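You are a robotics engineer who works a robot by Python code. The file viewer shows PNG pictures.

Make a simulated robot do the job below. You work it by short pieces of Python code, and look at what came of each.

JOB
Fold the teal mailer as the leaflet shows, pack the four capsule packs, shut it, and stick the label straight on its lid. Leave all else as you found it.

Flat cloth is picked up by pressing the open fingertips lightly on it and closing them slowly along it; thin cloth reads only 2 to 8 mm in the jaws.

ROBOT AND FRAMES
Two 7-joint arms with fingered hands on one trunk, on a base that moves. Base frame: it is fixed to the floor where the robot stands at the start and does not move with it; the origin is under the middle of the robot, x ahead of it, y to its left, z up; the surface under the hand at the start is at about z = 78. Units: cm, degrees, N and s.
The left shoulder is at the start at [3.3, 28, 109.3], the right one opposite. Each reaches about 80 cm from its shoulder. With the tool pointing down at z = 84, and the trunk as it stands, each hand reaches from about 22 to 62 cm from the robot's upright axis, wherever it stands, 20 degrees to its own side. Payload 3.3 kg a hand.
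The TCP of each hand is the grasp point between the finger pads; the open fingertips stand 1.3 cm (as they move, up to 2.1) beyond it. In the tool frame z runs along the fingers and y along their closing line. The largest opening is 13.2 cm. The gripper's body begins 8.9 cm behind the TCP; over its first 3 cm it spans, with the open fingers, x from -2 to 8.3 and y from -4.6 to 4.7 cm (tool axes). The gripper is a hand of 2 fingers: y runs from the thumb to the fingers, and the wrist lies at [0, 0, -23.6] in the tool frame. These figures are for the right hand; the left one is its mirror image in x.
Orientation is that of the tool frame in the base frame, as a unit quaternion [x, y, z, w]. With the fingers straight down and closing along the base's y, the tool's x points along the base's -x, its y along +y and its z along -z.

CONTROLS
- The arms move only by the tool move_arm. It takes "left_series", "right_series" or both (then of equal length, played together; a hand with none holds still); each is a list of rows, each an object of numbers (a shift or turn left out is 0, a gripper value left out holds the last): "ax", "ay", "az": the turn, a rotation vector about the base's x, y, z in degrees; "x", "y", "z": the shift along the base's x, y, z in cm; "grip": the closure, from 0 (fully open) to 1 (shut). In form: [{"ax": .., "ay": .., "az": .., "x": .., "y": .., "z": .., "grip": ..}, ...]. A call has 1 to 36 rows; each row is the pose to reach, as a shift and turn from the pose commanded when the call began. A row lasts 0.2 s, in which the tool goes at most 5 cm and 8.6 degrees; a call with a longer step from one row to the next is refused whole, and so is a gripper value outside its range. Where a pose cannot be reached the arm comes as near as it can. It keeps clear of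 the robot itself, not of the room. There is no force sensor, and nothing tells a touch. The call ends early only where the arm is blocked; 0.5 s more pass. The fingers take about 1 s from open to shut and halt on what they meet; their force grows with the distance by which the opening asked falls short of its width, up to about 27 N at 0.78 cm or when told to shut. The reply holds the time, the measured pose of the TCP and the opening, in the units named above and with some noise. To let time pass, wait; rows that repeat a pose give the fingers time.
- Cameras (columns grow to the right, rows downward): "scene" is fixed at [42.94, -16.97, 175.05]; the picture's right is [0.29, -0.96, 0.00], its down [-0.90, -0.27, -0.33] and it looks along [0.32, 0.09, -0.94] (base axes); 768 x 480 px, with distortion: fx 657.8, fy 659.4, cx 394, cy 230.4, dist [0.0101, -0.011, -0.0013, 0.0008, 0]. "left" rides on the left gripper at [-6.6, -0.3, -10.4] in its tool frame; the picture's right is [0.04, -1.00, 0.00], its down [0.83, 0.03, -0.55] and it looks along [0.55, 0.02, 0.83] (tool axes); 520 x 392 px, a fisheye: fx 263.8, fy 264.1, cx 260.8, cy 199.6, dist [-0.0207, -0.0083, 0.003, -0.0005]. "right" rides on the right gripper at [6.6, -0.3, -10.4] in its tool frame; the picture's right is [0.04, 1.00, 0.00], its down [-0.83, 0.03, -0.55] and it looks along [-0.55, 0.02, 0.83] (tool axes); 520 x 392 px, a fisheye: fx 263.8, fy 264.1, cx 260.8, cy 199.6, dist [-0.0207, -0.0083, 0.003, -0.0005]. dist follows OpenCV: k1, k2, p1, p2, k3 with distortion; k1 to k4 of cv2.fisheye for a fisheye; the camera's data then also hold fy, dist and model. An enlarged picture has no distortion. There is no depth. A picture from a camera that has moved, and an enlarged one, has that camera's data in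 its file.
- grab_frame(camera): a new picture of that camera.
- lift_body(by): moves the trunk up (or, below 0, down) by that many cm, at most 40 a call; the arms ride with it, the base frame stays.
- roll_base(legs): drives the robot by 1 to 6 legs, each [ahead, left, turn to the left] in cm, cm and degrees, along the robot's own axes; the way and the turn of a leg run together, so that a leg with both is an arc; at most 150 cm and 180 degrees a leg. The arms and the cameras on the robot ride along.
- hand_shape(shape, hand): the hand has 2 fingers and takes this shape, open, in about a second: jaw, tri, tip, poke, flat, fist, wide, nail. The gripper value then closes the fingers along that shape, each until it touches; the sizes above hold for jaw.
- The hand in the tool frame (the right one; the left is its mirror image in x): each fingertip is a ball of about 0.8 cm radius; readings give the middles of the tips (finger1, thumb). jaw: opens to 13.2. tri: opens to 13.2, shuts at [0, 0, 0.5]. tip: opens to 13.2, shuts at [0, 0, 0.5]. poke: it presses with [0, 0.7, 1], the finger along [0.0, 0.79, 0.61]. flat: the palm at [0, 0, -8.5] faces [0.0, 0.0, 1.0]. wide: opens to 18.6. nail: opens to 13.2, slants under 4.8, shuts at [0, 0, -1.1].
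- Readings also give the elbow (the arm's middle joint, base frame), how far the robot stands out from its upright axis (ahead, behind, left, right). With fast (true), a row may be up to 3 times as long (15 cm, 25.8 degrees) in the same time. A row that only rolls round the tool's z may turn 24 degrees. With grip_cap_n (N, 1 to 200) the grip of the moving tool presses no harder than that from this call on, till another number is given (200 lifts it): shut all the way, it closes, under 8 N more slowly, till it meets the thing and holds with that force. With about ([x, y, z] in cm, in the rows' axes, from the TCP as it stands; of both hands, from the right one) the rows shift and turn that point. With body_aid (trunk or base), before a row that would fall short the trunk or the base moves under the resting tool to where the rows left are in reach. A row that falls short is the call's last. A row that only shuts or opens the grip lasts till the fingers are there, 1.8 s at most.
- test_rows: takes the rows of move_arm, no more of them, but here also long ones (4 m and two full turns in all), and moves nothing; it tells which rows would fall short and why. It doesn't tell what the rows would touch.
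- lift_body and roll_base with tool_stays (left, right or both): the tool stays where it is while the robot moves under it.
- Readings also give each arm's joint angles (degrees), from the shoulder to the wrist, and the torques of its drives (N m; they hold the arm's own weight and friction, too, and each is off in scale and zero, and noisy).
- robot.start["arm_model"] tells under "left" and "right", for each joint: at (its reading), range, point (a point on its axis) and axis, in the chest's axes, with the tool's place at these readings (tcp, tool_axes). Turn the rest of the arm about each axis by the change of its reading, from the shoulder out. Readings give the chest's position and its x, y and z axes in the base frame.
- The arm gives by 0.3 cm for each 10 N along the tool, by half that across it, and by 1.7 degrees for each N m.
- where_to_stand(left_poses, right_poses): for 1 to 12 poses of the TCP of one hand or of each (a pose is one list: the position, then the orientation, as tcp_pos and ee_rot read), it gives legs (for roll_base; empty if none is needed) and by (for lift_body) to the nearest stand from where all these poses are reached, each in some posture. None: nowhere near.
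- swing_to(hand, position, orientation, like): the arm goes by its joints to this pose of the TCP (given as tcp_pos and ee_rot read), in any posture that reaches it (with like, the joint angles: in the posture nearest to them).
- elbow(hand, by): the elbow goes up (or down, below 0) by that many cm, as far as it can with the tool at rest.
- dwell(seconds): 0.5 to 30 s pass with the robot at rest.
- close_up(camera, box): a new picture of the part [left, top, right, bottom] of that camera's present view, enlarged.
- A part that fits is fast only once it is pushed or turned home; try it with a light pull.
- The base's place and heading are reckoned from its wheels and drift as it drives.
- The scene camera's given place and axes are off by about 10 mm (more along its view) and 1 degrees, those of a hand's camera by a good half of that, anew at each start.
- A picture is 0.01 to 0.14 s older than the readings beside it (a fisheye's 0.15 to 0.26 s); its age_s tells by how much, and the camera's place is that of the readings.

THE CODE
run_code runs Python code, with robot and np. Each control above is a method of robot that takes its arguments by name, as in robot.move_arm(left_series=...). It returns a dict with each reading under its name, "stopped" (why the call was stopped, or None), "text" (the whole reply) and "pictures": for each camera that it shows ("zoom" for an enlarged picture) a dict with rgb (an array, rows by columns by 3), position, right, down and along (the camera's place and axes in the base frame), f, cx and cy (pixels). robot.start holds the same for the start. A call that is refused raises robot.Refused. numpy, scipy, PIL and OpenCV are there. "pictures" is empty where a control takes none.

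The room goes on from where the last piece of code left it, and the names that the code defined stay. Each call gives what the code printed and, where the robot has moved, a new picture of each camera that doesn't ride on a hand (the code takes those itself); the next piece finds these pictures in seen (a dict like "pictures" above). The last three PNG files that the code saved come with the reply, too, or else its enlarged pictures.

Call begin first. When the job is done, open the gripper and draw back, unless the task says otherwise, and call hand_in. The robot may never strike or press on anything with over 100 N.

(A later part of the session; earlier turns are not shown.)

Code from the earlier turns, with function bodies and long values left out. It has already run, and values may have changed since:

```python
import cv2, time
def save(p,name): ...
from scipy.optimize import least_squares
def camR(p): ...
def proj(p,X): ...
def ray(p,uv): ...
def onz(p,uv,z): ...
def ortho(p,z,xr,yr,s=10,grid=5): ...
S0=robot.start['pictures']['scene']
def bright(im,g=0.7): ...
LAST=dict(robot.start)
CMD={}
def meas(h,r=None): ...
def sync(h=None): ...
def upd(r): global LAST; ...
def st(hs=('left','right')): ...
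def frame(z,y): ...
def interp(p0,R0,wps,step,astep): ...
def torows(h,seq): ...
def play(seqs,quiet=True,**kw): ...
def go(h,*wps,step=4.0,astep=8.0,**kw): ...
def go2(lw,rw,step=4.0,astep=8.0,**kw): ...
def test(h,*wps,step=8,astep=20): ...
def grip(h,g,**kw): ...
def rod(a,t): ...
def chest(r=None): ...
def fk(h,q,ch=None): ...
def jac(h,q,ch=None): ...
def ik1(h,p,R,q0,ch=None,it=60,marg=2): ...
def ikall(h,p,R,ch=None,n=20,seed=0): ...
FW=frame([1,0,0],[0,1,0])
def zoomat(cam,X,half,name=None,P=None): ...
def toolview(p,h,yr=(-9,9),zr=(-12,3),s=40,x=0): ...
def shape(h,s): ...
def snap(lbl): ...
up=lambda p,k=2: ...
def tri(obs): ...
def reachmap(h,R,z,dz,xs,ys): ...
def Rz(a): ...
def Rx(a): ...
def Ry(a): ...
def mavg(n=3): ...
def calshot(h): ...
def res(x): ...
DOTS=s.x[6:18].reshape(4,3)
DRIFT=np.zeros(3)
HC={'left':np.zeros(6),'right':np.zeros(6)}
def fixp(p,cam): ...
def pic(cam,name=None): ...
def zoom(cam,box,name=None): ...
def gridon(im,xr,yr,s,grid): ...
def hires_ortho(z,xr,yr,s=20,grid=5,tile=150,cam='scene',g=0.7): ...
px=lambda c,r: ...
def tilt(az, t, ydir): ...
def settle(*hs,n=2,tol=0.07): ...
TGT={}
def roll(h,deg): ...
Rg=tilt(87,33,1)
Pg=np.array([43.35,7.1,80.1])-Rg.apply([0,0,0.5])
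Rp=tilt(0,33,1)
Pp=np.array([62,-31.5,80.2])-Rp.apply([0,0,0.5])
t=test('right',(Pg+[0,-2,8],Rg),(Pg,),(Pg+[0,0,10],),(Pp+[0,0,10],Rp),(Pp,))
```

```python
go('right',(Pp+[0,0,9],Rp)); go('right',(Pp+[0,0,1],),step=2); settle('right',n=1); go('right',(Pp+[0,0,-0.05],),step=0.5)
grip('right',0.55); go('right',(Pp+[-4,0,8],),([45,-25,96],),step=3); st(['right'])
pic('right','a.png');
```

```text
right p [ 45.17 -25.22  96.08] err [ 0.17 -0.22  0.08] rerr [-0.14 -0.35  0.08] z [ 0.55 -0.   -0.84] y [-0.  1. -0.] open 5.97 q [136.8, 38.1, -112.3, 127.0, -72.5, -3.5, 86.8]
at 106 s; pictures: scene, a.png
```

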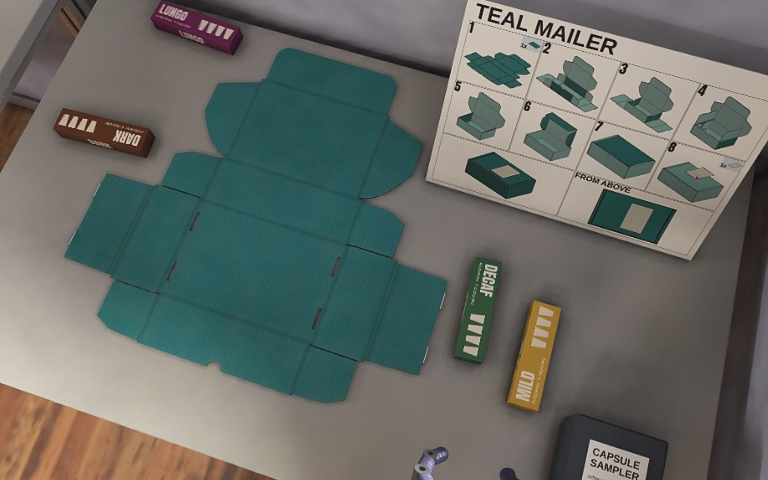

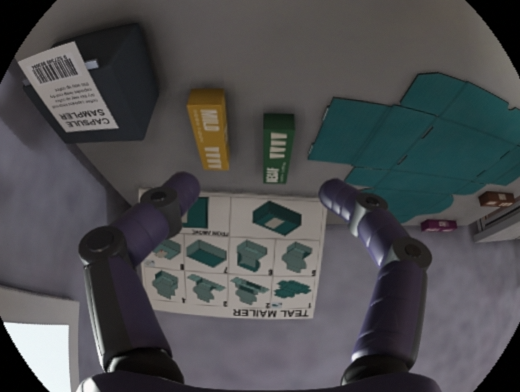

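```python
TZ=78.0; TH=0.16
def mir(P): return [(u,-v) for u,v in P]
PAN={} # name: (parent, hinge point (u,v), axis, polygon)
PAN['base']=(None,None,None,[(-7.95,-12.3),(7.95,-12.3),(7.95,12.3),(-7.95,12.3)])
PAN['F']=('base',(-7.95,0),(0,1,0),[(-7.95,-12.08),(-15.68,-12.08),(-15.68,-1.05),(-15.0,-0.75),(-14.63,0),(-15.0,0.75),(-15.68,1.05),(-15.68,12.08),(-7.95,12.08)])
PAN['B']=('base',(7.95,0),(0,-1,0),[(7.95,-12.03),(15.72,-12.03),(15.72,12.03),(7.95,12.03)])
PAN['L']=('B',(15.74,0),(0,-1,0),[(15.74,-11.3),(31.24,-11.3),(31.24,11.3),(15.74,11.3)])
PAN['T']=('L',(31.25,0),(0,-1,0),[(31.25,-10.8),(36.2,-10.8),(37.35,-10.5),(38.15,-9.65),(38.44,-8.5),(38.44,8.5),(38.15,9.65),(37.35,10.5),(36.2,10.8),(31.25,10.8)])
ear=[(8.25,12.05),(8.25,19.15),(8.56,19.5),(13.93,19.5),(15.18,17.0),(15.5,12.05)]
wing=[(15.95,11.3),(16.35,12.7),(17.63,14.85),(20.03,16.7),(22.5,18.12),(28.1,18.13),(30.55,11.3)]
for sg,n in [(1,'L'),(-1,'R')]:
    m=(lambda P:P) if sg>0 else mir
    PAN['EF'+n]=('F',(0,sg*12.05),(sg,0,0),m([(-u,v) for u,v in ear]))
    PAN['EB'+n]=('B',(0,sg*12.03),(sg,0,0),m(ear))
    PAN['W'+n]=('L',(0,sg*11.3),(sg,0,0),m(wing))
    PAN['S'+n]=('base',(0,sg*12.33),(sg,0,0),m([(-8.03,12.33),(-8.05,20.22),(8.02,20.22),(8.03,12.33)]))
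    PAN['P'+n]=('S'+n,(0,sg*20.22),(sg,0,0),m([(-7.6,20.22),(-7.6,20.85),(7.56,20.85),(7.56,20.22)]))
    PAN['I'+n]=('P'+n,(0,sg*20.85),(sg,0,0),m([(-7.6,20.85),(-7.32,28.43),(-5.7,28.43),(-5.5,28.72),(-2.9,28.72),(-2.7,28.43),(2.7,28.43),(2.9,28.72),(5.5,28.72),(5.7,28.43),(7.31,28.43),(7.56,20.85)]))
BX=dict(x=63.47,y=11.84,z=78.16,yaw=-1.74,roll=0,pitch=0,**{k:0. for k in PAN if k!='base'})
def ptf(name,b=None):
    b=b or BX
    if name=='base': return (Rz(b['yaw'])*Ry(b['pitch'])*Rx(b['roll'])).as_matrix(),np.array([b['x'],b['y'],b['z']])
    par,hp,ax,_=PAN[name]; R,t=ptf(par,b); Ri=rod(np.array(ax,float),np.radians(b[name])); hp=np.array([hp[0],hp[1],0.])
    return R@Ri,t+R@(hp-Ri@hp)
def PT(name,u,v,w=0,b=None,**kw):
    b=dict(b or BX,**kw); R,t=ptf(name,b); return R@np.array([u,v,w],float)+t
def poly(name,b=None):
    R,t=ptf(name,b); P=np.array(PAN[name][3]); return np.c_[P,np.zeros(len(P))]@R.T+t
def drawline(im,p,A,B,col,k=1,n=12):
    L=A+(B-A)*np.linspace(0,1,n)[:,None]
    if ((L-p['position'])@np.array(p['along'])).min()<0.5: return
    uv=(proj(p,L)+0.5)*k-0.5
    if np.abs(uv).max()<20000: cv2.polylines(im,[np.round(uv*16).astype(np.int32)],False,col,1,cv2.LINE_AA,4)
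def overlay(p,b=None,k=1,g=0.7,names=None,alpha=0.55):
    im=bright(p['rgb'],g)
    if k!=1: im=cv2.resize(im,None,fx=k,fy=k,interpolation=cv2.INTER_CUBIC)
    im=np.ascontiguousarray(im); o=im.copy()
    for n in (names or PAN):
        P=poly(n,b)
        for i in range(len(P)): drawline(o,p,P[i],P[(i+1)%len(P)],(255,60,60),k)
    if not names or 'base' in names:
        for su in (-1,1):
            for sv in (-1,1):
                P=np.array([PT('base',su*u,sv*v,b=b) for u,v in [(2.53,11.47),(5.82,11.47),(5.82,11.92),(2.53,11.92)]])
                for i in range(4): drawline(o,p,P[i],P[(i+1)%4],(255,255,0),k)
    return cv2.addWeighted(o,alpha,im,1-alpha,0)
def fitbox(obs,free,apply=True,prior=None):
    # obs: (pic,(px,py),panel,u,v)
    x0=np.array([BX[k] for k in free],float)
    def f(x):
        b=dict(BX,**dict(zip(free,x))); out=[]
        for p,uv,n,u,v in obs:
            W=PT(n,u,v,b=b)-p['position']; r_=ray(p,uv)[0]; out+=list(W-r_*(W@r_))
        return np.r_[out,(x-x0)*1e-3]
    s=least_squares(f,x0); e=np.linalg.norm(s.fun[:3*len(obs)].reshape(-1,3),axis=1)
    print({k:round(float(v),2) for k,v in zip(free,s.x)},'res',e)
    if apply: BX.update({k:float(v) for k,v in zip(free,s.x)})
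go('left',([45,35,98],))
r=upd(robot.roll_base(legs=[[10,11.6,0]])); print(r['stopped'],r['robot x, y, heading']); sync(); st()
save(overlay(zoom('scene',[50,30,460,420])),'a.png')
```

```text
None [9.81, 11.74, -0.0]
left p [54.69 46.83 97.87] err [0. 0. 0.] rerr [0. 0. 0.] z [ 0.5  -0.   -0.86] y [-0.  1. -0.] open 13.17 q [145.4, 54.6, -119.6, 120.2, -73.7, 4.8, -116.6]
right p [ 54.87 -13.46  96.04] err [0. 0. 0.] rerr [0. 0. 0.] z [ 0.54  0.   -0.84] y [-0.  1. -0.] open 5.97 q [136.8, 38.2, -112.3, 126.8, -72.5, -3.1, 86.5]
at 109 s; pictures: scene, a.png
```

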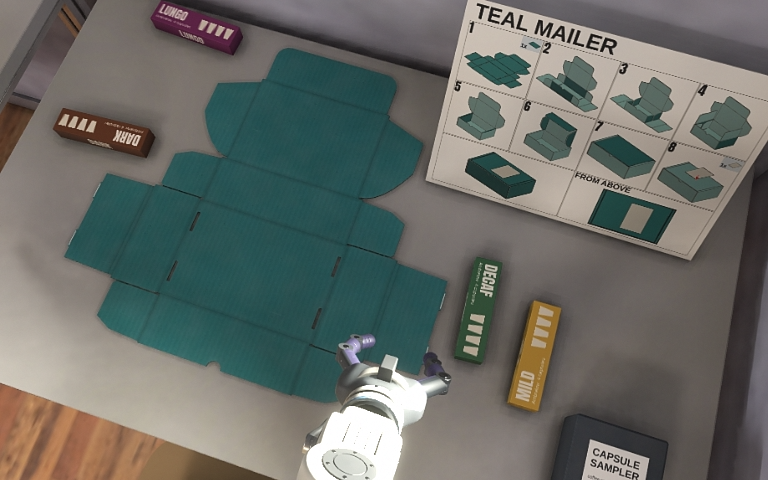

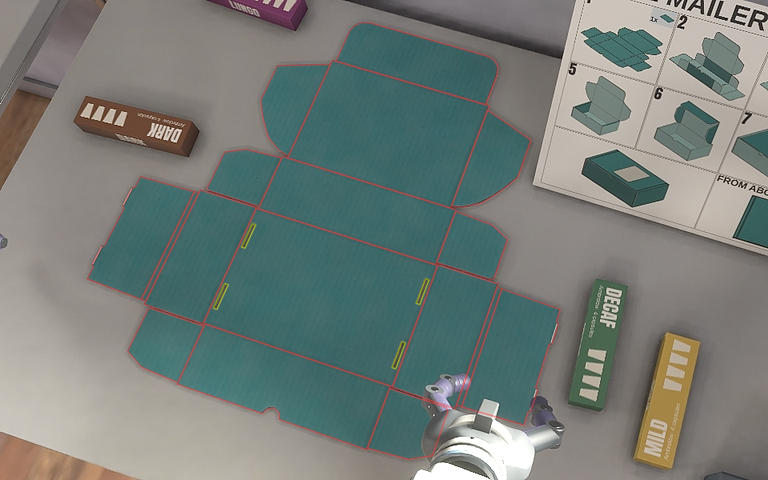

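```python
def dots(h):
    m=mavg(2)[h]; X=m[0]+m[1].apply([0,0,-3]); d=np.linalg.norm(X-S0['position'])
    p=zoomat('scene',X,int(10.5*658/d)); side=np.sign(m[1].inv().apply(p['position']-X)[0])
    out=[]; ims=[]; s=50; g=np.arange(-2.2,2.2,1/s); A,B=np.meshgrid(g,g)
    score=0; pats=[]
    for j in range(4):
        t=DOTS[j]*[-side,1,1]+[0,(-0.06 if h=='left' else 0),0]
        W=m[1].apply(np.stack([np.full_like(A,t[0]),t[1]+A,t[2]-B],-1).reshape(-1,3))+m[0]
        uv=proj(p,W).reshape(A.shape+(2,)).astype(np.float32); im=cv2.remap(p['rgb'],uv[...,0],uv[...,1],cv2.INTER_CUBIC)
        gr=np.log(im.astype(np.float32).mean(2)+10); r0=0.55 if j==1 else 0.36
        k=np.arange(-45,46)/s; rr=np.hypot(*np.meshgrid(k,k)); T=((rr>r0)&(rr<r0+0.25)).astype(np.float32); M=((rr<r0+0.25)&(rr>r0-0.22)).astype(np.float32)
        c=np.nan_to_num(cv2.matchTemplate(gr,T,cv2.TM_CCOEFF_NORMED,mask=M),nan=0,posinf=0,neginf=0); score=score+cv2.GaussianBlur(c,(0,0),2); pats.append((im,c,t))
    iy,ix=np.unravel_index(score.argmax(),score.shape)
    for im,c,t in pats:
        y0,x0=max(0,iy-7),max(0,ix-7); w=c[y0:iy+8,x0:ix+8]; a,b=np.unravel_index(w.argmax(),w.shape); cy,cx=y0+a+45,x0+b+45
        W=m[1].apply(t+[0,g[cx],-g[cy]])+m[0]; v=W-p['position']; v/=np.linalg.norm(v)
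        if w.max()>0.45: out.append((m[1].apply(t)+m[0],p['position'],v))
        im=np.ascontiguousarray(bright(im)); cv2.circle(im,(int(cx),int(cy)),18,(255,0,0) if w.max()>0.45 else (0,0,255),1); cv2.drawMarker(im,(110,110),(255,255,0),0,8); ims.append(im)
    return out,np.hstack(ims)
def fitdrift(obs,apply=True,yawsig=0.4):
    c0=np.array([55,10,0.])+[DRIFT[0],DRIFT[1],0]
    def f(x):
        out=[]
        for W,pos,v in obs:
            pos=Rz(x[2]).apply(pos-c0)+c0+[x[0],x[1],0]; v=Rz(x[2]).apply(v); d=W-pos; out+=list((d-v*(d@v))/0.07)
        return np.r_[out,x[2]/yawsig]
    s=least_squares(f,np.zeros(3),loss='soft_l1'); print('drift change',s.x,'res',np.linalg.norm(s.fun[:-1].reshape(-1,3),axis=1)*0.07)
    if apply:
        P=Rz(s.x[2]).apply(np.array([BX['x'],BX['y'],0])-c0)+c0+[s.x[0],s.x[1],0]; BX.update(x=P[0],y=P[1],yaw=BX['yaw']+s.x[2]); DRIFT[:]+=s.x
go2([([66,28,90],Rz(-35)*Ry(20)*FW,0)],[([66,-8,94],Rz(30)*Ry(20)*FW,0)])
o1,i1=dots('left'); o2,i2=dots('right'); save(np.vstack([i1,i2]),'a.png'); fitdrift(o1+o2)
```

```text
drift change [-0.23 -0.11 -0.03] res [0.02 0.09 0.04 0.03 0.12 0.05 0.04]
at 114 s; pictures: scene, a.png
```

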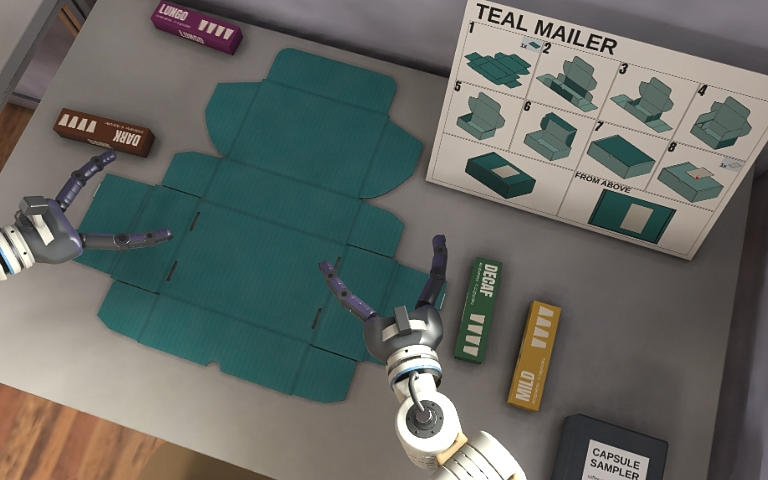

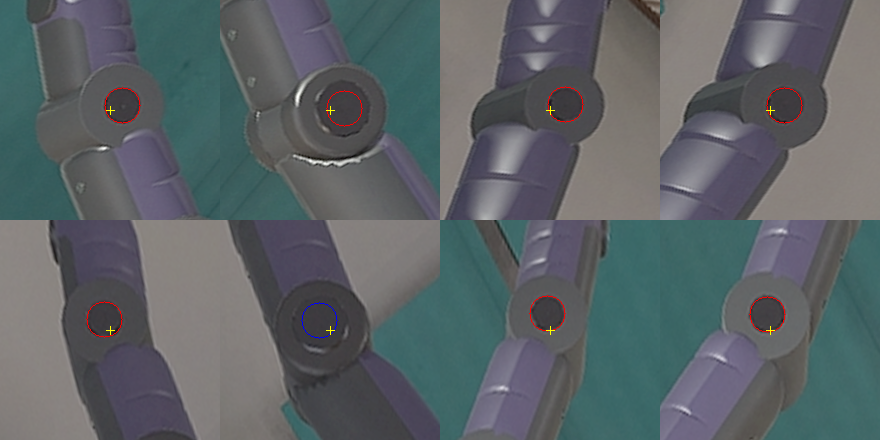

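```python
HP=[]
def shot(h):
    upd(robot.dwell(seconds=0.5)); p=pic(h); HP.append(p); return p
shot('left')
go2([([55,25,88],tilt(-50,45,1))],[([55,-8,92],tilt(40,20,1))]); shot('left'); shot('right')
go2([([58,30,100],tilt(-30,50,1))],[([52,0,86],tilt(60,10,1))]); shot('left'); shot('right')
go2([([60,32,84],tilt(-20,60,1))],[([48,-10,98],tilt(20,5,1))]); shot('left'); shot('right')
go2([([50,35,98],tilt(-20,40,1))],[([56,-12,86],tilt(30,10,1))]); shot('right')
ims=[overlay(p) for p in HP]
save(np.vstack([np.hstack(ims[0:3]),np.hstack(ims[3:6])]),'a.png'); st()
```

```text
left p [49.86 35.   98.03] err [-0.14  0.    0.03] rerr [0.14 0.2  0.18] z [ 0.6  -0.22 -0.77] y [0.34 0.94 0.  ] open 13.17 q [149.3, 50.6, -118.3, 143.7, -59.9, -4.9, -107.1]
right p [ 56.17 -12.14  86.07] err [ 0.17 -0.14  0.07] rerr [-0.18 -0.03  0.01] z [ 0.15  0.08 -0.98] y [-0.5   0.87 -0.  ] open 13.08 q [125.6, 28.3, -126.3, 99.1, -57.7, 17.9, 39.9]
at 124 s; pictures: scene, a.png
```

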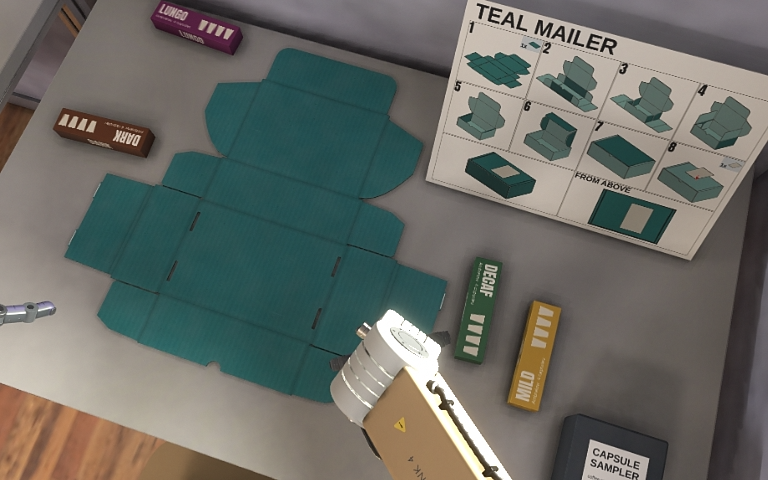

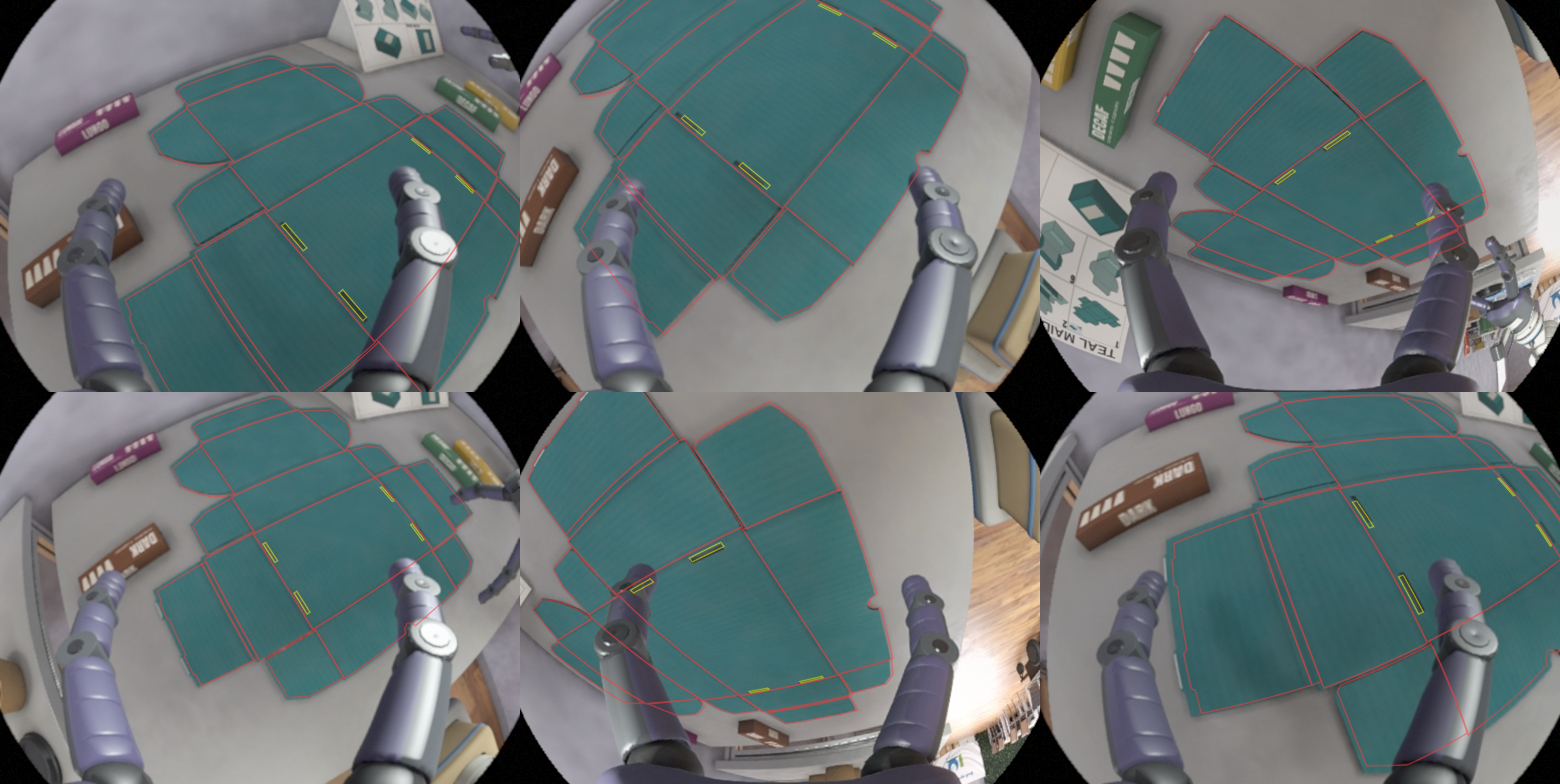

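```python
from scipy.ndimage import map_coordinates
def tealmap(p):
    if 'teal' not in p:
        a=p['rgb'].astype(np.float32); p['teal']=cv2.GaussianBlur((np.minimum(a[...,1],a[...,2]+12)-a[...,0])/(a[...,1]+a[...,0]+12),(0,0),0.7)
    return p['teal']
SAMP=[]
for n in PAN:
    P=np.array(PAN[n][3])
    for i in range(len(P)):
        A,B=P[i],P[(i+1)%len(P)]; L=np.linalg.norm(B-A)
        if L<1: continue
        k=max(1,int(L/0.8))
        for t in (np.arange(k)+0.5)/k: SAMP.append((n,A+(B-A)*t,(B-A)/L))
SN=np.array([s[0] for s in SAMP]); SP=np.array([list(s[1])+[0] for s in SAMP]); SD=np.array([list(s[2])+[0] for s in SAMP])
def sampW(b):
    W=np.zeros_like(SP); Dd=np.zeros_like(SP)
    for n in PAN:
        R,t=ptf(n,b); m=SN==n; W[m]=SP[m]@R.T+t; Dd[m]=SD[m]@R.T
    return W,Dd
def boxmask(p,b):
    m=np.zeros(p['rgb'].shape[:2],np.uint8)
    for n in PAN:
        P=poly(n,b); Q=np.vstack([P[i]+(P[(i+1)%len(P)]-P[i])*np.linspace(0,1,10,endpoint=False)[:,None] for i in range(len(P))])
        if p.get('model')!='fisheye' and ((Q-p['position'])@np.array(p['along'])).min()<0.3: continue
        cv2.fillPoly(m,[np.round(np.clip(proj(p,Q),-2e4,2e4)).astype(np.int32)],1)
    return cv2.morphologyEx(m,cv2.MORPH_CLOSE,np.ones((5,5),np.uint8))
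def matches(p,b,rng=10):
    W,Dd=sampW(b); uv=proj(p,W); t=proj(p,W+0.05*Dd)-uv; t/=np.linalg.norm(t,axis=1,keepdims=True)+1e-9; nr=np.c_[-t[:,1],t[:,0]]
    m=boxmask(p,b); H_,W_=m.shape; T=tealmap(p); out=[]
    ok=(uv[:,0]>6)&(uv[:,0]<W_-7)&(uv[:,1]>6)&(uv[:,1]<H_-7)&((W-p['position'])@np.array(p['along'])>1)
    if p.get('model')=='fisheye': ok&=np.hypot(uv[:,0]-p['cx'],uv[:,1]-p['cy'])<265
    ss=np.arange(-rng-3,rng+3.01,0.5)
    for i in np.where(ok)[0]:
        a=m[int(uv[i,1]+4*nr[i,1]+.5),int(uv[i,0]+4*nr[i,0]+.5)]; c=m[int(uv[i,1]-4*nr[i,1]+.5),int(uv[i,0]-4*nr[i,0]+.5)]
        if a==c: continue
        n_=nr[i] if c else -nr[i]
        L=uv[i]+ss[:,None]*n_; v=map_coordinates(T,[L[:,1],L[:,0]],order=1,mode='nearest')
        d=v[:-8]-v[8:]; d=d*(v[:-8]>0.16)*(v[8:]<0.14)*(1-0.3*np.abs(ss[4:-4])/rng); k=d.argmax()
        if d[k]<0.12: continue
        seg=v[k:k+9]; mid=(seg[0]+seg[-1])/2; j=np.where(seg<mid)[0][0]; s_=ss[k+j-1]+0.5*(seg[j-1]-mid)/(seg[j-1]-seg[j]+1e-9)
        out.append((i,*(uv[i]+s_*n_),*n_))
    return np.array(out).reshape(-1,5)
def refix(p):
    q=dict(p); q.update(p['raw']); return fixp(q,p['cam'])
for it in range(4):
    P_=[refix(p) for p in HP]; Ms=[matches(p,BX,rng=12 if it<2 else 4) for p in P_]
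    def f(x):
        HC['left'][:]=x[:6]; HC['right'][:]=x[6:12]; b=dict(BX,z=x[12]); W,_=sampW(b); out=[]
        for p,M in zip(HP,Ms): out.append(((proj(refix(p),W[M[:,0].astype(int)])-M[:,1:3])*M[:,3:5]).sum(1))
        return np.r_[np.concatenate(out),x[:12]/0.3]
    s=least_squares(f,np.r_[HC['left'],HC['right'],BX['z']],loss='cauchy',f_scale=1.0,x_scale=0.1); f(s.x); print(s.x,np.median(np.abs(s.fun)),[len(M) for M in Ms])
ims=[overlay(refix(p),dict(BX,z=s.x[12])) for p in HP]
save(np.vstack([np.hstack(ims[0:3]),np.hstack(ims[3:6])]),'a.png')
```

```text
[ 0.29  0.26  0.95  0.15  0.04 -0.04 -0.12 -0.23 -0.22 -0.02  0.55 -0.27 78.07] 0.33987771462275296 [208, 143, 242, 241, 203, 150, 226, 231]
[ 0.31  0.24  0.94  0.13  0.02 -0.04 -0.12 -0.23 -0.22 -0.02  0.55 -0.3  78.1 ] 0.29669740367179465 [208, 146, 238, 240, 203, 143, 235, 232]
[ 0.32  0.23  0.93  0.12  0.01 -0.04 -0.11 -0.22 -0.23 -0.02  0.54 -0.29 78.11] 0.23360249868003016 [207, 144, 237, 238, 201, 144, 228, 231]
[ 0.32  0.23  0.93  0.12  0.01 -0.04 -0.11 -0.22 -0.23 -0.02  0.54 -0.29 78.11] 0.22644275067529396 [207, 144, 237, 238, 201, 144, 228, 231]
at 124 s; pictures: a.png
```

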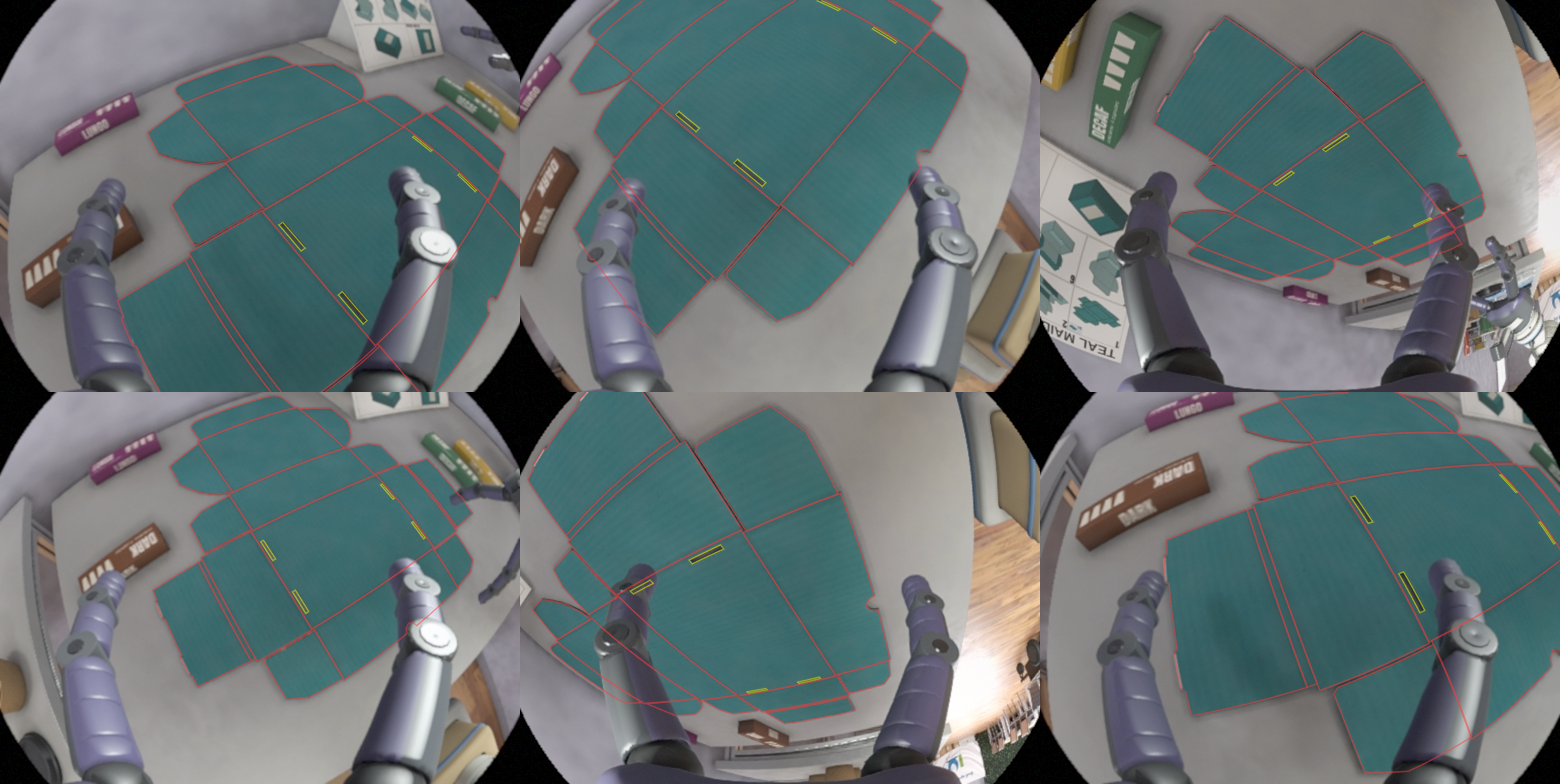

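```python
BX['z']=78.12
def track(free,pics=None,rngs=(14,8,4),verbose=True,sig=None):
    pics=pics or [pic('scene'),pic('left'),pic('right')]
    x00=np.array([BX[k] for k in free],float); sg=np.array([(sig or {}).get(k,3.0 if k in('x','y','z','yaw','roll','pitch') else 30.) for k in free])
    for rg in rngs:
        Ms=[matches(p,BX,rng=rg) for p in pics]
        def f(x):
            W,_=sampW(dict(BX,**dict(zip(free,x))))
            return np.r_[np.concatenate([((proj(p,W[M[:,0].astype(int)])-M[:,1:3])*M[:,3:5]).sum(1) for p,M in zip(pics,Ms) if len(M)]),(x-x00)/sg]
        s=least_squares(f,[BX[k] for k in free],loss='cauchy',f_scale=max(1.0,rg/5),max_nfev=25); BX.update({k:float(v) for k,v in zip(free,s.x)})
    if verbose: print({k:round(BX[k],2) for k in free},'med',round(float(np.median(np.abs(s.fun))),2),[len(M) for M in Ms])
    return pics
def tq(h,n=1):
    a=[]
    for i in range(n):
        upd(robot.dwell(seconds=0.5)); a.append(LAST[h+'_joint torques'])
    return np.mean(a,0)
def fest(h,dt):
    p,R,J=jac(h,LAST[h+'_joint angles']); Jv=J[:3]/100
    return -np.linalg.lstsq(Jv.T,dt,rcond=None)[0]   # force on the hand
def tipsW(h):
    p,R=meas(h); return R.apply(np.array(LAST[h+'_fingertips']))+p
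RL=tilt(-45,30,1); RR=tilt(45,30,1)
def tcp_for(tipmid,R,t=(0,0,0.47)): return np.array(tipmid,float)-R.apply(t)
PL=tcp_for(PT('base',-2,14,0.8),RL); PR=tcp_for(PT('base',-2,-14,0.8),RR)
print(test('left',(PL+[0,0,5],RL),(PL,),(PL+[-15,0,0],)).split('\n')[0]); print(test('right',(PR+[0,0,5],RR),(PR,),(PR+[-15,0,0],)).split('\n')[0])
go2([(PL+[0,0,5],RL,0.35),(PL+[0,0,1],)],[(PR+[0,0,5],RR,0.35),(PR+[0,0,1],)]); settle('left','right')
t0={h:tq(h,2) for h in CMD}
for dz in [0.7,0.5,0.35,0.2,0.1,0.0,-0.1,-0.2]:
    go2([(PL+[0,0,dz],)],[(PR+[0,0,dz],)]); upd(robot.dwell(seconds=0.5))
    print(dz,*[(h[0],np.round(meas(h)[0]-CMD[h][0],2),tipsW(h)[:,2],fest(h,np.array(LAST[h+'_joint torques'])-t0[h])) for h in CMD])
```

```text
every row is in reach
every row is in reach
0.7 ('l', array([-0.13,  0.1 , -0.08]), array([79.64, 79.5 ]), array([-0.97, -0.49,  0.75])) ('r', array([ 0.15, -0.08,  0.01]), array([79.56, 79.53]), array([ 0.17,  0.27, -0.23]))
0.5 ('l', array([ 0.03,  0.25, -0.02]), array([79.5 , 79.36]), array([-1.02, -0.4 ,  0.97])) ('r', array([ 0.06, -0.08, -0.04]), array([79.31, 79.28]), array([ 1.02,  0.58, -0.92]))
0.35 ('l', array([0.05, 0.23, 0.08]), array([79.48, 79.28]), array([-1.01,  0.42,  3.  ])) ('r', array([-0.05, -0.03,  0.01]), array([79.35, 79.27]), array([ 1.61,  1.91, -0.05]))
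0.2 ('l', array([-0.05,  0.25,  0.18]), array([79.43, 79.28]), array([-1.74,  1.05,  5.92])) ('r', array([-0.11, -0.05,  0.14]), array([79.2 , 79.17]), array([ 2.7 , -0.54,  3.84]))
0.1 ('l', array([-0.  ,  0.26,  0.26]), array([79.42, 79.27]), array([-2.28,  1.12,  9.36])) ('r', array([-0.13, -0.01,  0.22]), array([79.2 , 79.18]), array([2.79, 0.33, 2.77]))
0.0 ('l', array([-0.03,  0.27,  0.4 ]), array([79.45, 79.36]), array([-2.5 ,  0.24, 11.02])) ('r', array([0.05, 0.01, 0.34]), array([79.33, 79.31]), array([1.11, 2.12, 4.74]))
-0.1 ('l', array([-0.01,  0.26,  0.47]), array([79.41, 79.22]), array([-4.37, -0.03, 13.16])) ('r', array([0.  , 0.03, 0.45]), array([79.2 , 79.23]), array([-3.63,  0.6 , 11.45]))
-0.2 ('l', array([-0.01,  0.25,  0.55]), array([79.4 , 79.28]), array([-4.79,  1.49, 15.14])) ('r', array([-0.03,  0.07,  0.54]), array([79.27, 79.2 ]), array([-0.26,  1.45, 10.78]))
at 140 s; pictures: scene
```

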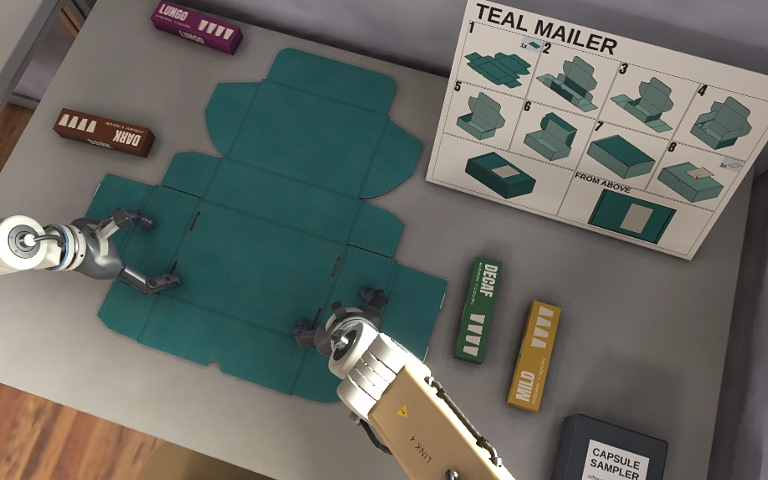

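```python
go2([(PL+[0,0,0.22],)],[(PR+[0,0,0.12],)])
go2([(PL+[-4,0,0.22],)],[(PR+[-4,0,0.12],)],step=0.8)
print(*[(h[0],np.round(meas(h)[0]-CMD[h][0],2),tipsW(h)[:,2],fest(h,np.array(LAST[h+'_joint torques'])-t0[h])) for h in CMD])
BX['x']-=3
ps=track(['x','y','yaw']); save(overlay(ps[0]),'a.png')
```

```text
('l', array([0.17, 0.12, 0.14]), array([79.26, 79.27]), array([-0.11, -1.15,  5.64])) ('r', array([-0.16, -0.04,  0.26]), array([79.22, 79.26]), array([ 2.16, -1.4 ,  4.22]))
{'x': 63.05, 'y': 11.73, 'yaw': -2.16} med 0.26 [224, 63, 206]
at 142 s; pictures: scene, a.png
```

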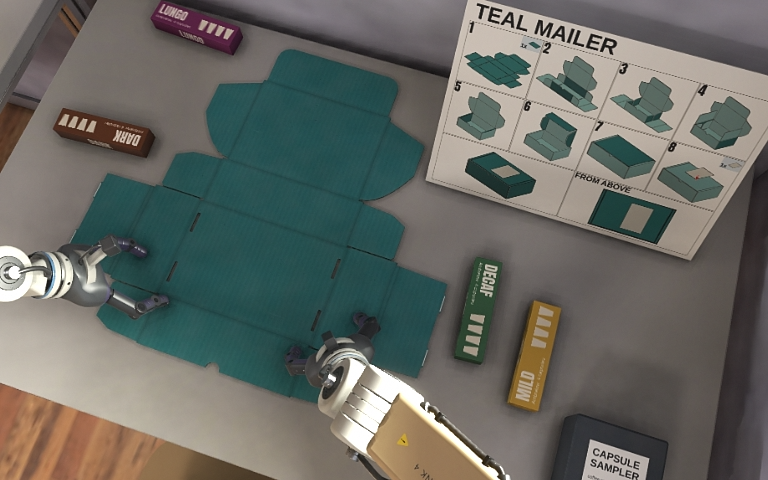

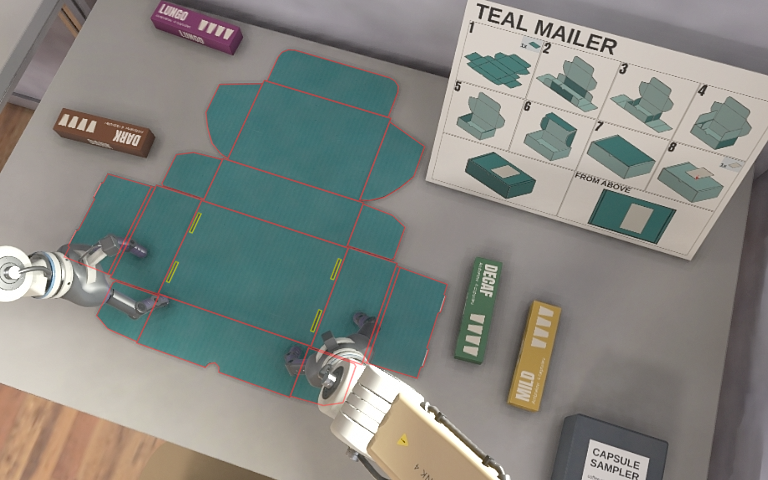

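```python
go2([(CMD['left'][0]+[0,0,5],)],[(CMD['right'][0]+[0,0,5],)])
shape('left','wide'); shape('right','wide'); upd(robot.dwell(seconds=1)); print(LAST['left_fingertips'],LAST['right_fingertips'])
def touch(hs,dirn=(0,0,-1),F=3.5,step=0.12,maxd=1.6,verbose=True):
    dirn=np.array(dirn,float); t0={h:tq(h,2) for h in hs}; e0={h:(meas(h)[0]-CMD[h][0])@dirn for h in hs}; act=list(hs); d=0
    while act and d<maxd:
        d+=step; play({h:[(CMD[h][0]+dirn*step,CMD[h][1],None)] for h in act})
        for h in list(act):
            f=-fest(h,np.array(LAST[h+'_joint torques'])-t0[h])@dirn; e=e0[h]-(meas(h)[0]-CMD[h][0])@dirn
            if (f>F and e>0.08) or e>0.35 or f>F+6:
                act.remove(h)
                if verbose: print(h,'touch f %.1f lag %.2f tips'%(f,e),tipsW(h).round(2).tolist())
    if act: print('no touch',act)
    return t0
tm=np.mean(LAST['left_fingertips'],0)
PL=tcp_for(PT('base',0,14,0.8),RL,tm); PR=tcp_for(PT('base',0,-14,0.8),RR,np.mean(LAST['right_fingertips'],0))
go2([(PL+[0,0,4],),(PL+[0,0,0.7],)],[(PR+[0,0,4],),(PR+[0,0,0.7],)],step=3)
t0=touch(['left','right'])
go2([(CMD['left'][0]+[-4,0,0],)],[(CMD['right'][0]+[-4,0,0],)],step=0.8)
print(*[(h[0],np.round(meas(h)[0]-CMD[h][0],2),tipsW(h)[:,2],fest(h,np.array(LAST[h+'_joint torques'])-t0[h])) for h in CMD])
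BX['x']-=2.5
ps=track(['x','y','yaw']); save(overlay(ps[0]),'a.png')
```

```text
[[0.09, 10.2, -1.3], [-0.03, -10.08, -1.45]] [[0.05, 10.21, -1.21], [-0.02, -10.07, -1.54]]
left touch f 8.0 lag 0.13 tips [[70.93, 33.15, 78.67], [56.48, 18.84, 78.83]]
right touch f 5.4 lag 0.14 tips [[55.29, 4.96, 78.86], [69.64, -9.64, 79.02]]
('l', array([0.31, 0.32, 0.22]), array([78.89, 78.9 ]), array([ 1.25,  2.74, 10.83])) ('r', array([0.06, 0.15, 0.3 ]), array([78.81, 79.01]), array([4.6 , 3.01, 6.55]))
{'x': 60.26, 'y': 11.8, 'yaw': -1.86} med 0.16 [214, 33, 196]
at 156 s; pictures: scene, a.png
```

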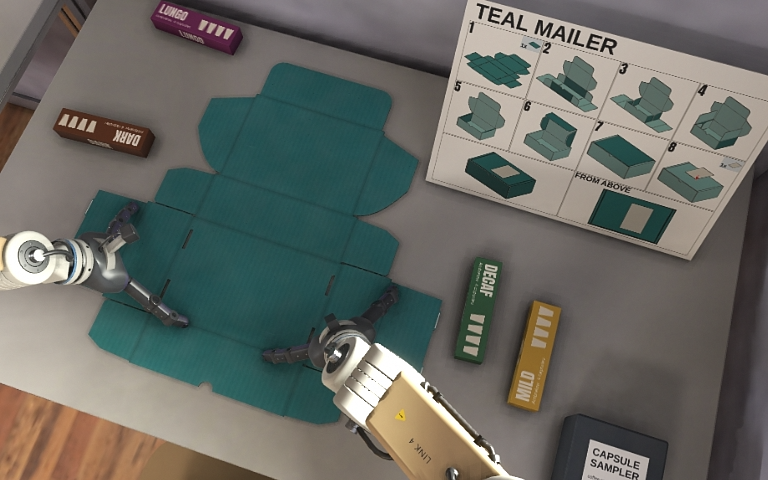

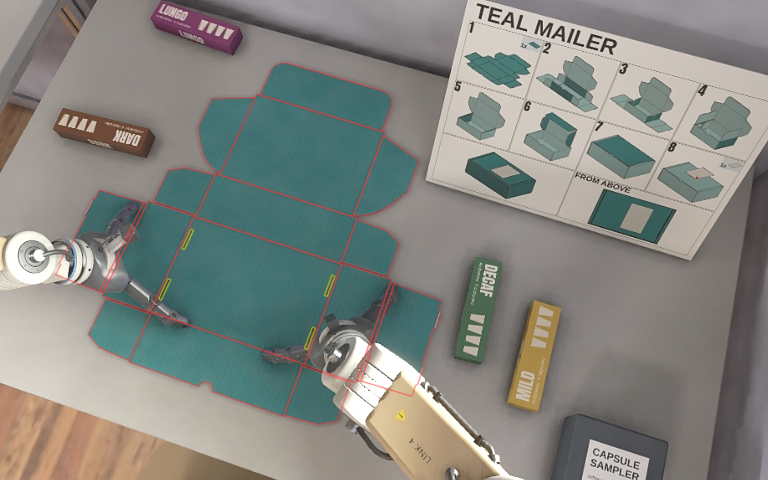

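```python
go2([(CMD['left'][0]+[-6.2,0,0.05],)],[(CMD['right'][0]+[-5.8,0,0.05],)],step=0.8)
BX['x']-=5.5; track(['x','y','yaw'])
print(*[(h[0],np.round(meas(h)[0]-CMD[h][0],2),tipsW(h)[:,2],fest(h,np.array(LAST[h+'_joint torques'])-t0[h])) for h in CMD])
d=min(6.5,BX['x']-48.5)
go2([(CMD['left'][0]+[-d-0.2,0,0],)],[(CMD['right'][0]+[-d+0.2,0,0],)],step=0.8)
BX['x']-=d-0.3; ps=track(['x','y','yaw']); save(overlay(ps[0]),'a.png'); st(); print(tipsW('left'),tipsW('right'))
```

```text
{'x': 55.27, 'y': 11.69, 'yaw': -0.58} med 0.16 [215, 37, 194]
('l', array([0.21, 0.13, 0.19]), array([78.93, 78.91]), array([ 1.96,  4.02, 12.97])) ('r', array([0.08, 0.05, 0.24]), array([78.9 , 79.01]), array([5.83, 0.63, 6.13]))
{'x': 49.62, 'y': 11.7, 'yaw': 0.11} med 0.32 [200, 34, 203]
left p [47.47 25.34 77.74] err [0.33 0.17 0.21] rerr [-0.11 -0.16  0.22] z [ 0.36 -0.35 -0.86] y [0.7  0.71 0.  ] open 18.48 q [106.6, 33.8, -126.3, 129.2, -36.3, -29.0, -143.3]
right p [46.76 -1.87 77.78] err [-0.21 -0.05  0.25] rerr [0.06 0.03 0.18] z [ 0.35  0.36 -0.87] y [-0.71  0.7   0.  ] open 18.52 q [105.2, 33.9, -123.8, 129.9, -38.9, -29.5, 37.6]
[[54.2  33.14 78.8 ]
 [39.81 18.76 78.99]] [[39.04  4.97 78.89]
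 [53.48 -9.51 78.97]]
at 160 s; pictures: scene, a.png
```

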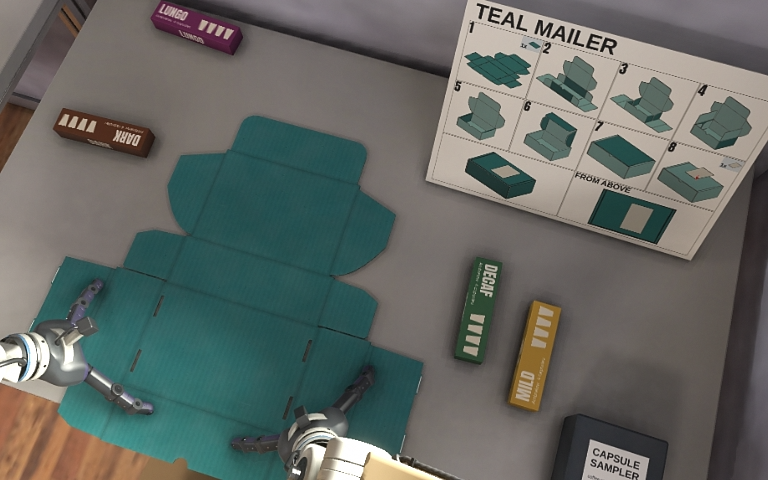

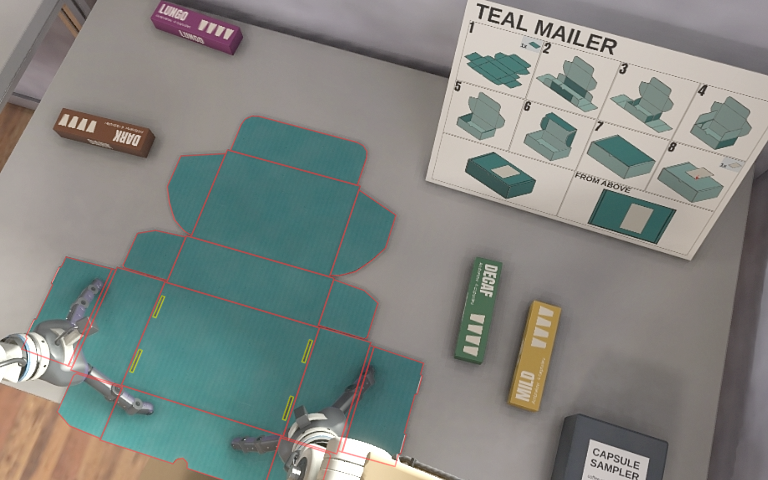

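```python
FT={'jaw':[(0.0,[(5.93,-4.83),(7.1,-1.62),(7.43,.47),(-5.72,-4.71),(-7.04,-1.63),(-7.45,.47)]),(0.4,[(6,-4.8),(5.7,-1.35),(4.8,.5),(-5.8,-4.9),(-5.1,-1.6),(-4.8,.45)]),(0.7,[(5.1,-4.4),(4.1,-1),(2.75,.5),(-5.45,-4.5),(-3.65,-1.4),(-2.8,.45)]),(0.85,[(4.3,-4.15),(3,-.95),(1.7,.5),(-4.9,-4.2),(-2.9,-1.35),(-1.8,.45)]),(1,[(3.6,-4),(2.15,-.8),(.6,.5),(-4.5,-4),(-2.1,-1.3),(-.7,.5)])],
'nail':[(0.64,[(6.5,-5.15),(5.25,-1.9),(3.2,-1.1),(-6.5,-5.15),(-5.3,-1.85),(-3.2,-1.1)]),(1,[(4.8,-4.2),(2.7,-1.45),(.5,-1.15),(-5.1,-4.3),(-3,-1.6),(-.6,-1.15)])],
'wide':[(0,[(6.7,-5.7),(8.9,-3),(10.2,-1.3),(-7,-5.7),(-9,-3.1),(-10.1,-1.45)])],
'poke':[(0,[(5.8,-4.7),(3.2,-2.35),(.85,-3.1),(-3.05,-3.8),(-1.35,-.9),(.18,.52)])],
'flat':[(0,[(3.4,-3.95),(3.4,-.5),(3.1,1.62),(-.45,-4.55),(1.3,-1.6),(2.24,.2)])]}
def hspheres(h,shp,g):
    T=FT[shp]; gs=[t[0] for t in T]; A=np.array([t[1] for t in T]); J=np.array([[np.interp(g,gs,A[:,i,k]) for k in range(2)] for i in range(6)])
    S=[];N=[]
    for nm,b,j in [('f',(2.6,-9),J[:3]),('t',(-2.8,-9),J[3:])]:
        pts=[np.array(b)]+list(j)
        for k,(r0,r1,n) in enumerate([(1.1,1.1,6),(1.0,0.95,4),(0.95,0.85,3)]):
            for t in np.arange(1,n+1)/n: p=pts[k]+(pts[k+1]-pts[k])*t; S.append((0,p[0],p[1],r0+(r1-r0)*t)); N.append(nm+('tip' if (k==2 and t==1) else str(k+1)))
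    for y in (-2.7,-0.9,0.9,2.7):
        for z in (-11,-12.5): S.append((0,y,z,2.2)); N.append('palm')
    for z in (-15.5,-18,-21,-23.6): S.append((0,0,z,3.3)); N.append('wrist')
    sx=1 if h=='right' else -1
    for x,z,r in [(6.7,-10.6,1.9),(5,-12,1.3),(3.3,-12,1.3),(-2.3,-11.5,1.2)]: S.append((sx*x,0,z,r)); N.append('cam')
    return np.array(S),N
def polydist(X,name,b):
    R,t=ptf(name,b); L=(X-t)@R; P=np.array(PAN[name][3]); A=P; B=np.roll(P,-1,0); d=B-A
    tt=np.clip(((L[:,None,:2]-A)*d).sum(2)/(d*d).sum(1),0,1); e=np.linalg.norm(L[:,None,:2]-(A+tt[...,None]*d),axis=2).min(1)
    y=L[:,1:2]; x=L[:,0:1]; cr=((A[:,1]>y)!=(B[:,1]>y))&(x<A[:,0]+(y-A[:,1])*d[:,0]/(d[:,1]+1e-12)); ins=cr.sum(1)%2==1
    return np.hypot(np.where(ins,0,e),L[:,2])
def clear(h,p,R,shp,g,b=None,lim=1.0,other=None):
    b=b or BX; S,N=hspheres(h,shp,g); X=R.apply(S[:,:3])+p; out=[]
    for n in PAN:
        d=polydist(X,n,b)-S[:,3]-0.1; i=d.argmin()
        if d[i]<lim: out.append((round(float(d[i]),2),n,N[i]))
    dx=np.maximum(TEDGE-X[:,0],0); d=np.hypot(dx,np.maximum(X[:,2]-TZ,0))-S[:,3]; i=d.argmin()
    if d[i]<lim: out.append((round(float(d[i]),2),'table',N[i]))
    if other is not None:
        h2='left' if h=='right' else 'right'; S2,N2=hspheres(h2,other[2],other[3]); X2=other[1].apply(S2[:,:3])+other[0]
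        d=np.linalg.norm(X[:,None]-X2,axis=2)-S[:,3:4]-S2[:,3]; i,j=np.unravel_index(d.argmin(),d.shape)
        if d[i,j]<lim+2: out.append((round(float(d[i,j]),2),'hand '+N2[j],N[i]))
    return sorted(out)
TEDGE=36.3
go2([(CMD['left'][0]+[0,0,6],)],[(CMD['right'][0]+[0,0,6],)],step=2)
shape('left','jaw'); shape('right','nail'); grip('left',0.95,grip_cap_n=12); grip('right',0.66)
track(['x','y','yaw'])
RH=tilt(-75,30,1); PH=tcp_for(PT('base',3.5,7,1.1),RH)
print(test('left',(PH+[0,0,4],RH),(PH,)).split('\n')[0])
RF=tilt(90,30,1); tipF=np.array(LAST['right_fingertips'][0]); print(tipF)
def arcF(th,r=6.6,v=-6,off=0.95): return tcp_for(PT('F',-7.95-r,v,-off,F=th),RF,tipF)
P0=arcF(0,off=1.6)
print(test('right',(P0+[-3,0,7],RF),(P0+[-3,0,0],),(P0,),*[(arcF(t),) for t in range(0,131,20)]))
for t in [0,10,30,60,90,120,135]: print(t,clear('right',arcF(t),RF,'nail',0.66,dict(BX,F=t),other=(PH,RH,'jaw',0.95)),clear('left',PH,RH,'jaw',0.95,dict(BX,F=t)))
print(clear('right',P0,RF,'nail',0.66),clear('right',P0+[-3,0,0],RF,'nail',0.66))
```

```text
{'x': 49.59, 'y': 11.75, 'yaw': 0.09} med 0.28 [199, 84, 197]
every row is in reach
[ 0.01  2.99 -1.14]
every row is in reach
right fingertips at the last pose, as now bent (base frame): [[44.1, 5.8, 84.4], [50.2, 5.8, 84.4]]
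0 [(-0.95, 'table', 't2'), (-0.71, 'base', 't2'), (-0.41, 'F', 'f3')] [(0.12, 'base', 'ftip'), (0.34, 'table', 'ftip')]
10 [(-0.88, 'F', 'ttip'), (-0.59, 'base', 't3'), (-0.55, 'table', 'ttip')] [(0.12, 'base', 'ftip'), (0.34, 'table', 'ftip')]
30 [(0.05, 'F', 'ftip')] [(0.12, 'base', 'ftip'), (0.34, 'table', 'ftip')]
60 [(0.07, 'F', 'ftip')] [(0.12, 'base', 'ftip'), (0.34, 'table', 'ftip')]
90 [(0.06, 'F', 'ftip')] [(0.12, 'base', 'ftip'), (0.34, 'table', 'ftip')]
120 [(0.04, 'F', 'ftip')] [(0.12, 'base', 'ftip'), (0.34, 'table', 'ftip')]
135 [(0.02, 'F', 'ftip')] [(-0.18, 'F', 't1'), (0.12, 'base', 'ftip'), (0.34, 'table', 'ftip')]
[(-0.96, 'table', 't2'), (-0.78, 'base', 't2'), (0.2, 'F', 'f3')] [(-0.96, 'table', 't2'), (-0.78, 'F', 't2'), (-0.16, 'base', 't2')]
at 169 s; pictures: scene
```

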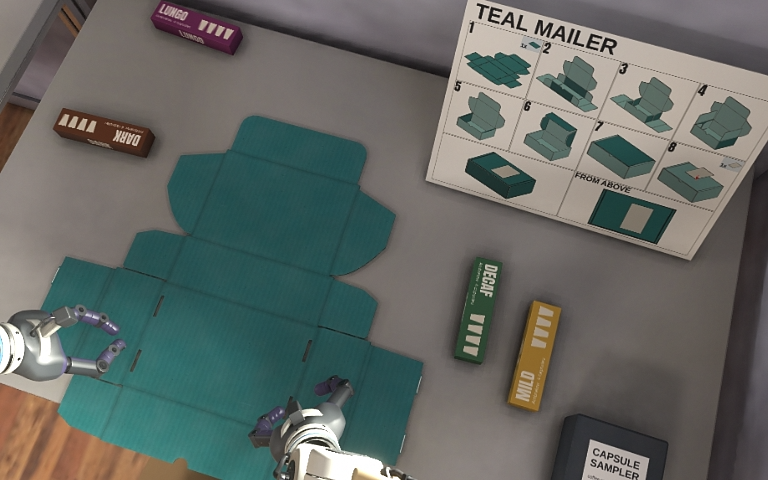

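```python
PH=tcp_for(PT('base',4.5,7,1.1),RH)
def RFf(th): return Ry(-np.interp(th,[0,20,70],[33,33,0]))*tilt(90,30,1)
def arcF(th,r=6.5,v=-6,off=0.95): return (tcp_for(PT('F',-7.95-r,v,-off,F=th),RFf(th),tipF),RFf(th))
P0,R0=arcF(0,off=1.4)
print(test('right',(P0+[-3,0,7],R0),(P0+[-2.5,0,0],),(P0,),*[arcF(t) for t in range(0,131,20)]))
for t in [0,10,20,30,60,90,120,135]: print(t,clear('right',*arcF(t),'nail',0.66,dict(BX,F=t),other=(PH,RH,'jaw',0.95)),clear('left',PH,RH,'jaw',0.95,dict(BX,F=t)))
print(clear('right',P0,R0,'nail',0.66),clear('right',P0+[-2.5,0,0],R0,'nail',0.66))
print(onz(pic('scene'),[[0,384],[30,393],[55,401]],78))
```

```text
right hand would fall short: row 2, 3, 4, 5, 6, 7 (row 2: joint 3, 4 at its end (1 is at the shoulder); short by 4.8 cm and 18.0 degrees; another posture of the arm reaches the last pose; with body_aid the robot looks for a place from which the rows are in reach)
right fingertips at the last pose, as now bent (base frame): [[44.0, 5.8, 84.3], [50.1, 5.8, 84.3]]
0 [(0.06, 'F', 'ftip'), (0.34, 'table', 'ftip')] [(0.12, 'base', 'ftip'), (0.34, 'table', 'ftip')]
10 [(0.06, 'F', 'ftip'), (0.43, 'table', 'ftip')] [(0.12, 'base', 'ftip'), (0.34, 'table', 'ftip')]
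20 [(0.06, 'F', 'ftip'), (0.94, 'table', 'ftip')] [(0.12, 'base', 'ftip'), (0.34, 'table', 'ftip')]
30 [(0.07, 'F', 'ftip')] [(0.12, 'base', 'ftip'), (0.34, 'table', 'ftip')]
60 [(0.07, 'F', 'ftip')] [(0.12, 'base', 'ftip'), (0.34, 'table', 'ftip')]
90 [(0.06, 'F', 'ftip')] [(0.12, 'base', 'ftip'), (0.34, 'table', 'ftip')]
120 [(0.04, 'F', 'ftip')] [(0.12, 'base', 'ftip'), (0.34, 'table', 'ftip')]
135 [(0.02, 'F', 'ftip')] [(0.12, 'base', 'ftip'), (0.34, 'table', 'ftip'), (0.77, 'F', 't1')]
[(0.34, 'table', 'ftip'), (0.51, 'F', 'ftip')] [(0.92, 'F', 'ttip')]
[[36.77 40.79 78.  ]
 [36.86 36.06 78.  ]
 [36.88 32.12 78.  ]]
at 169 s; pictures: scene
```

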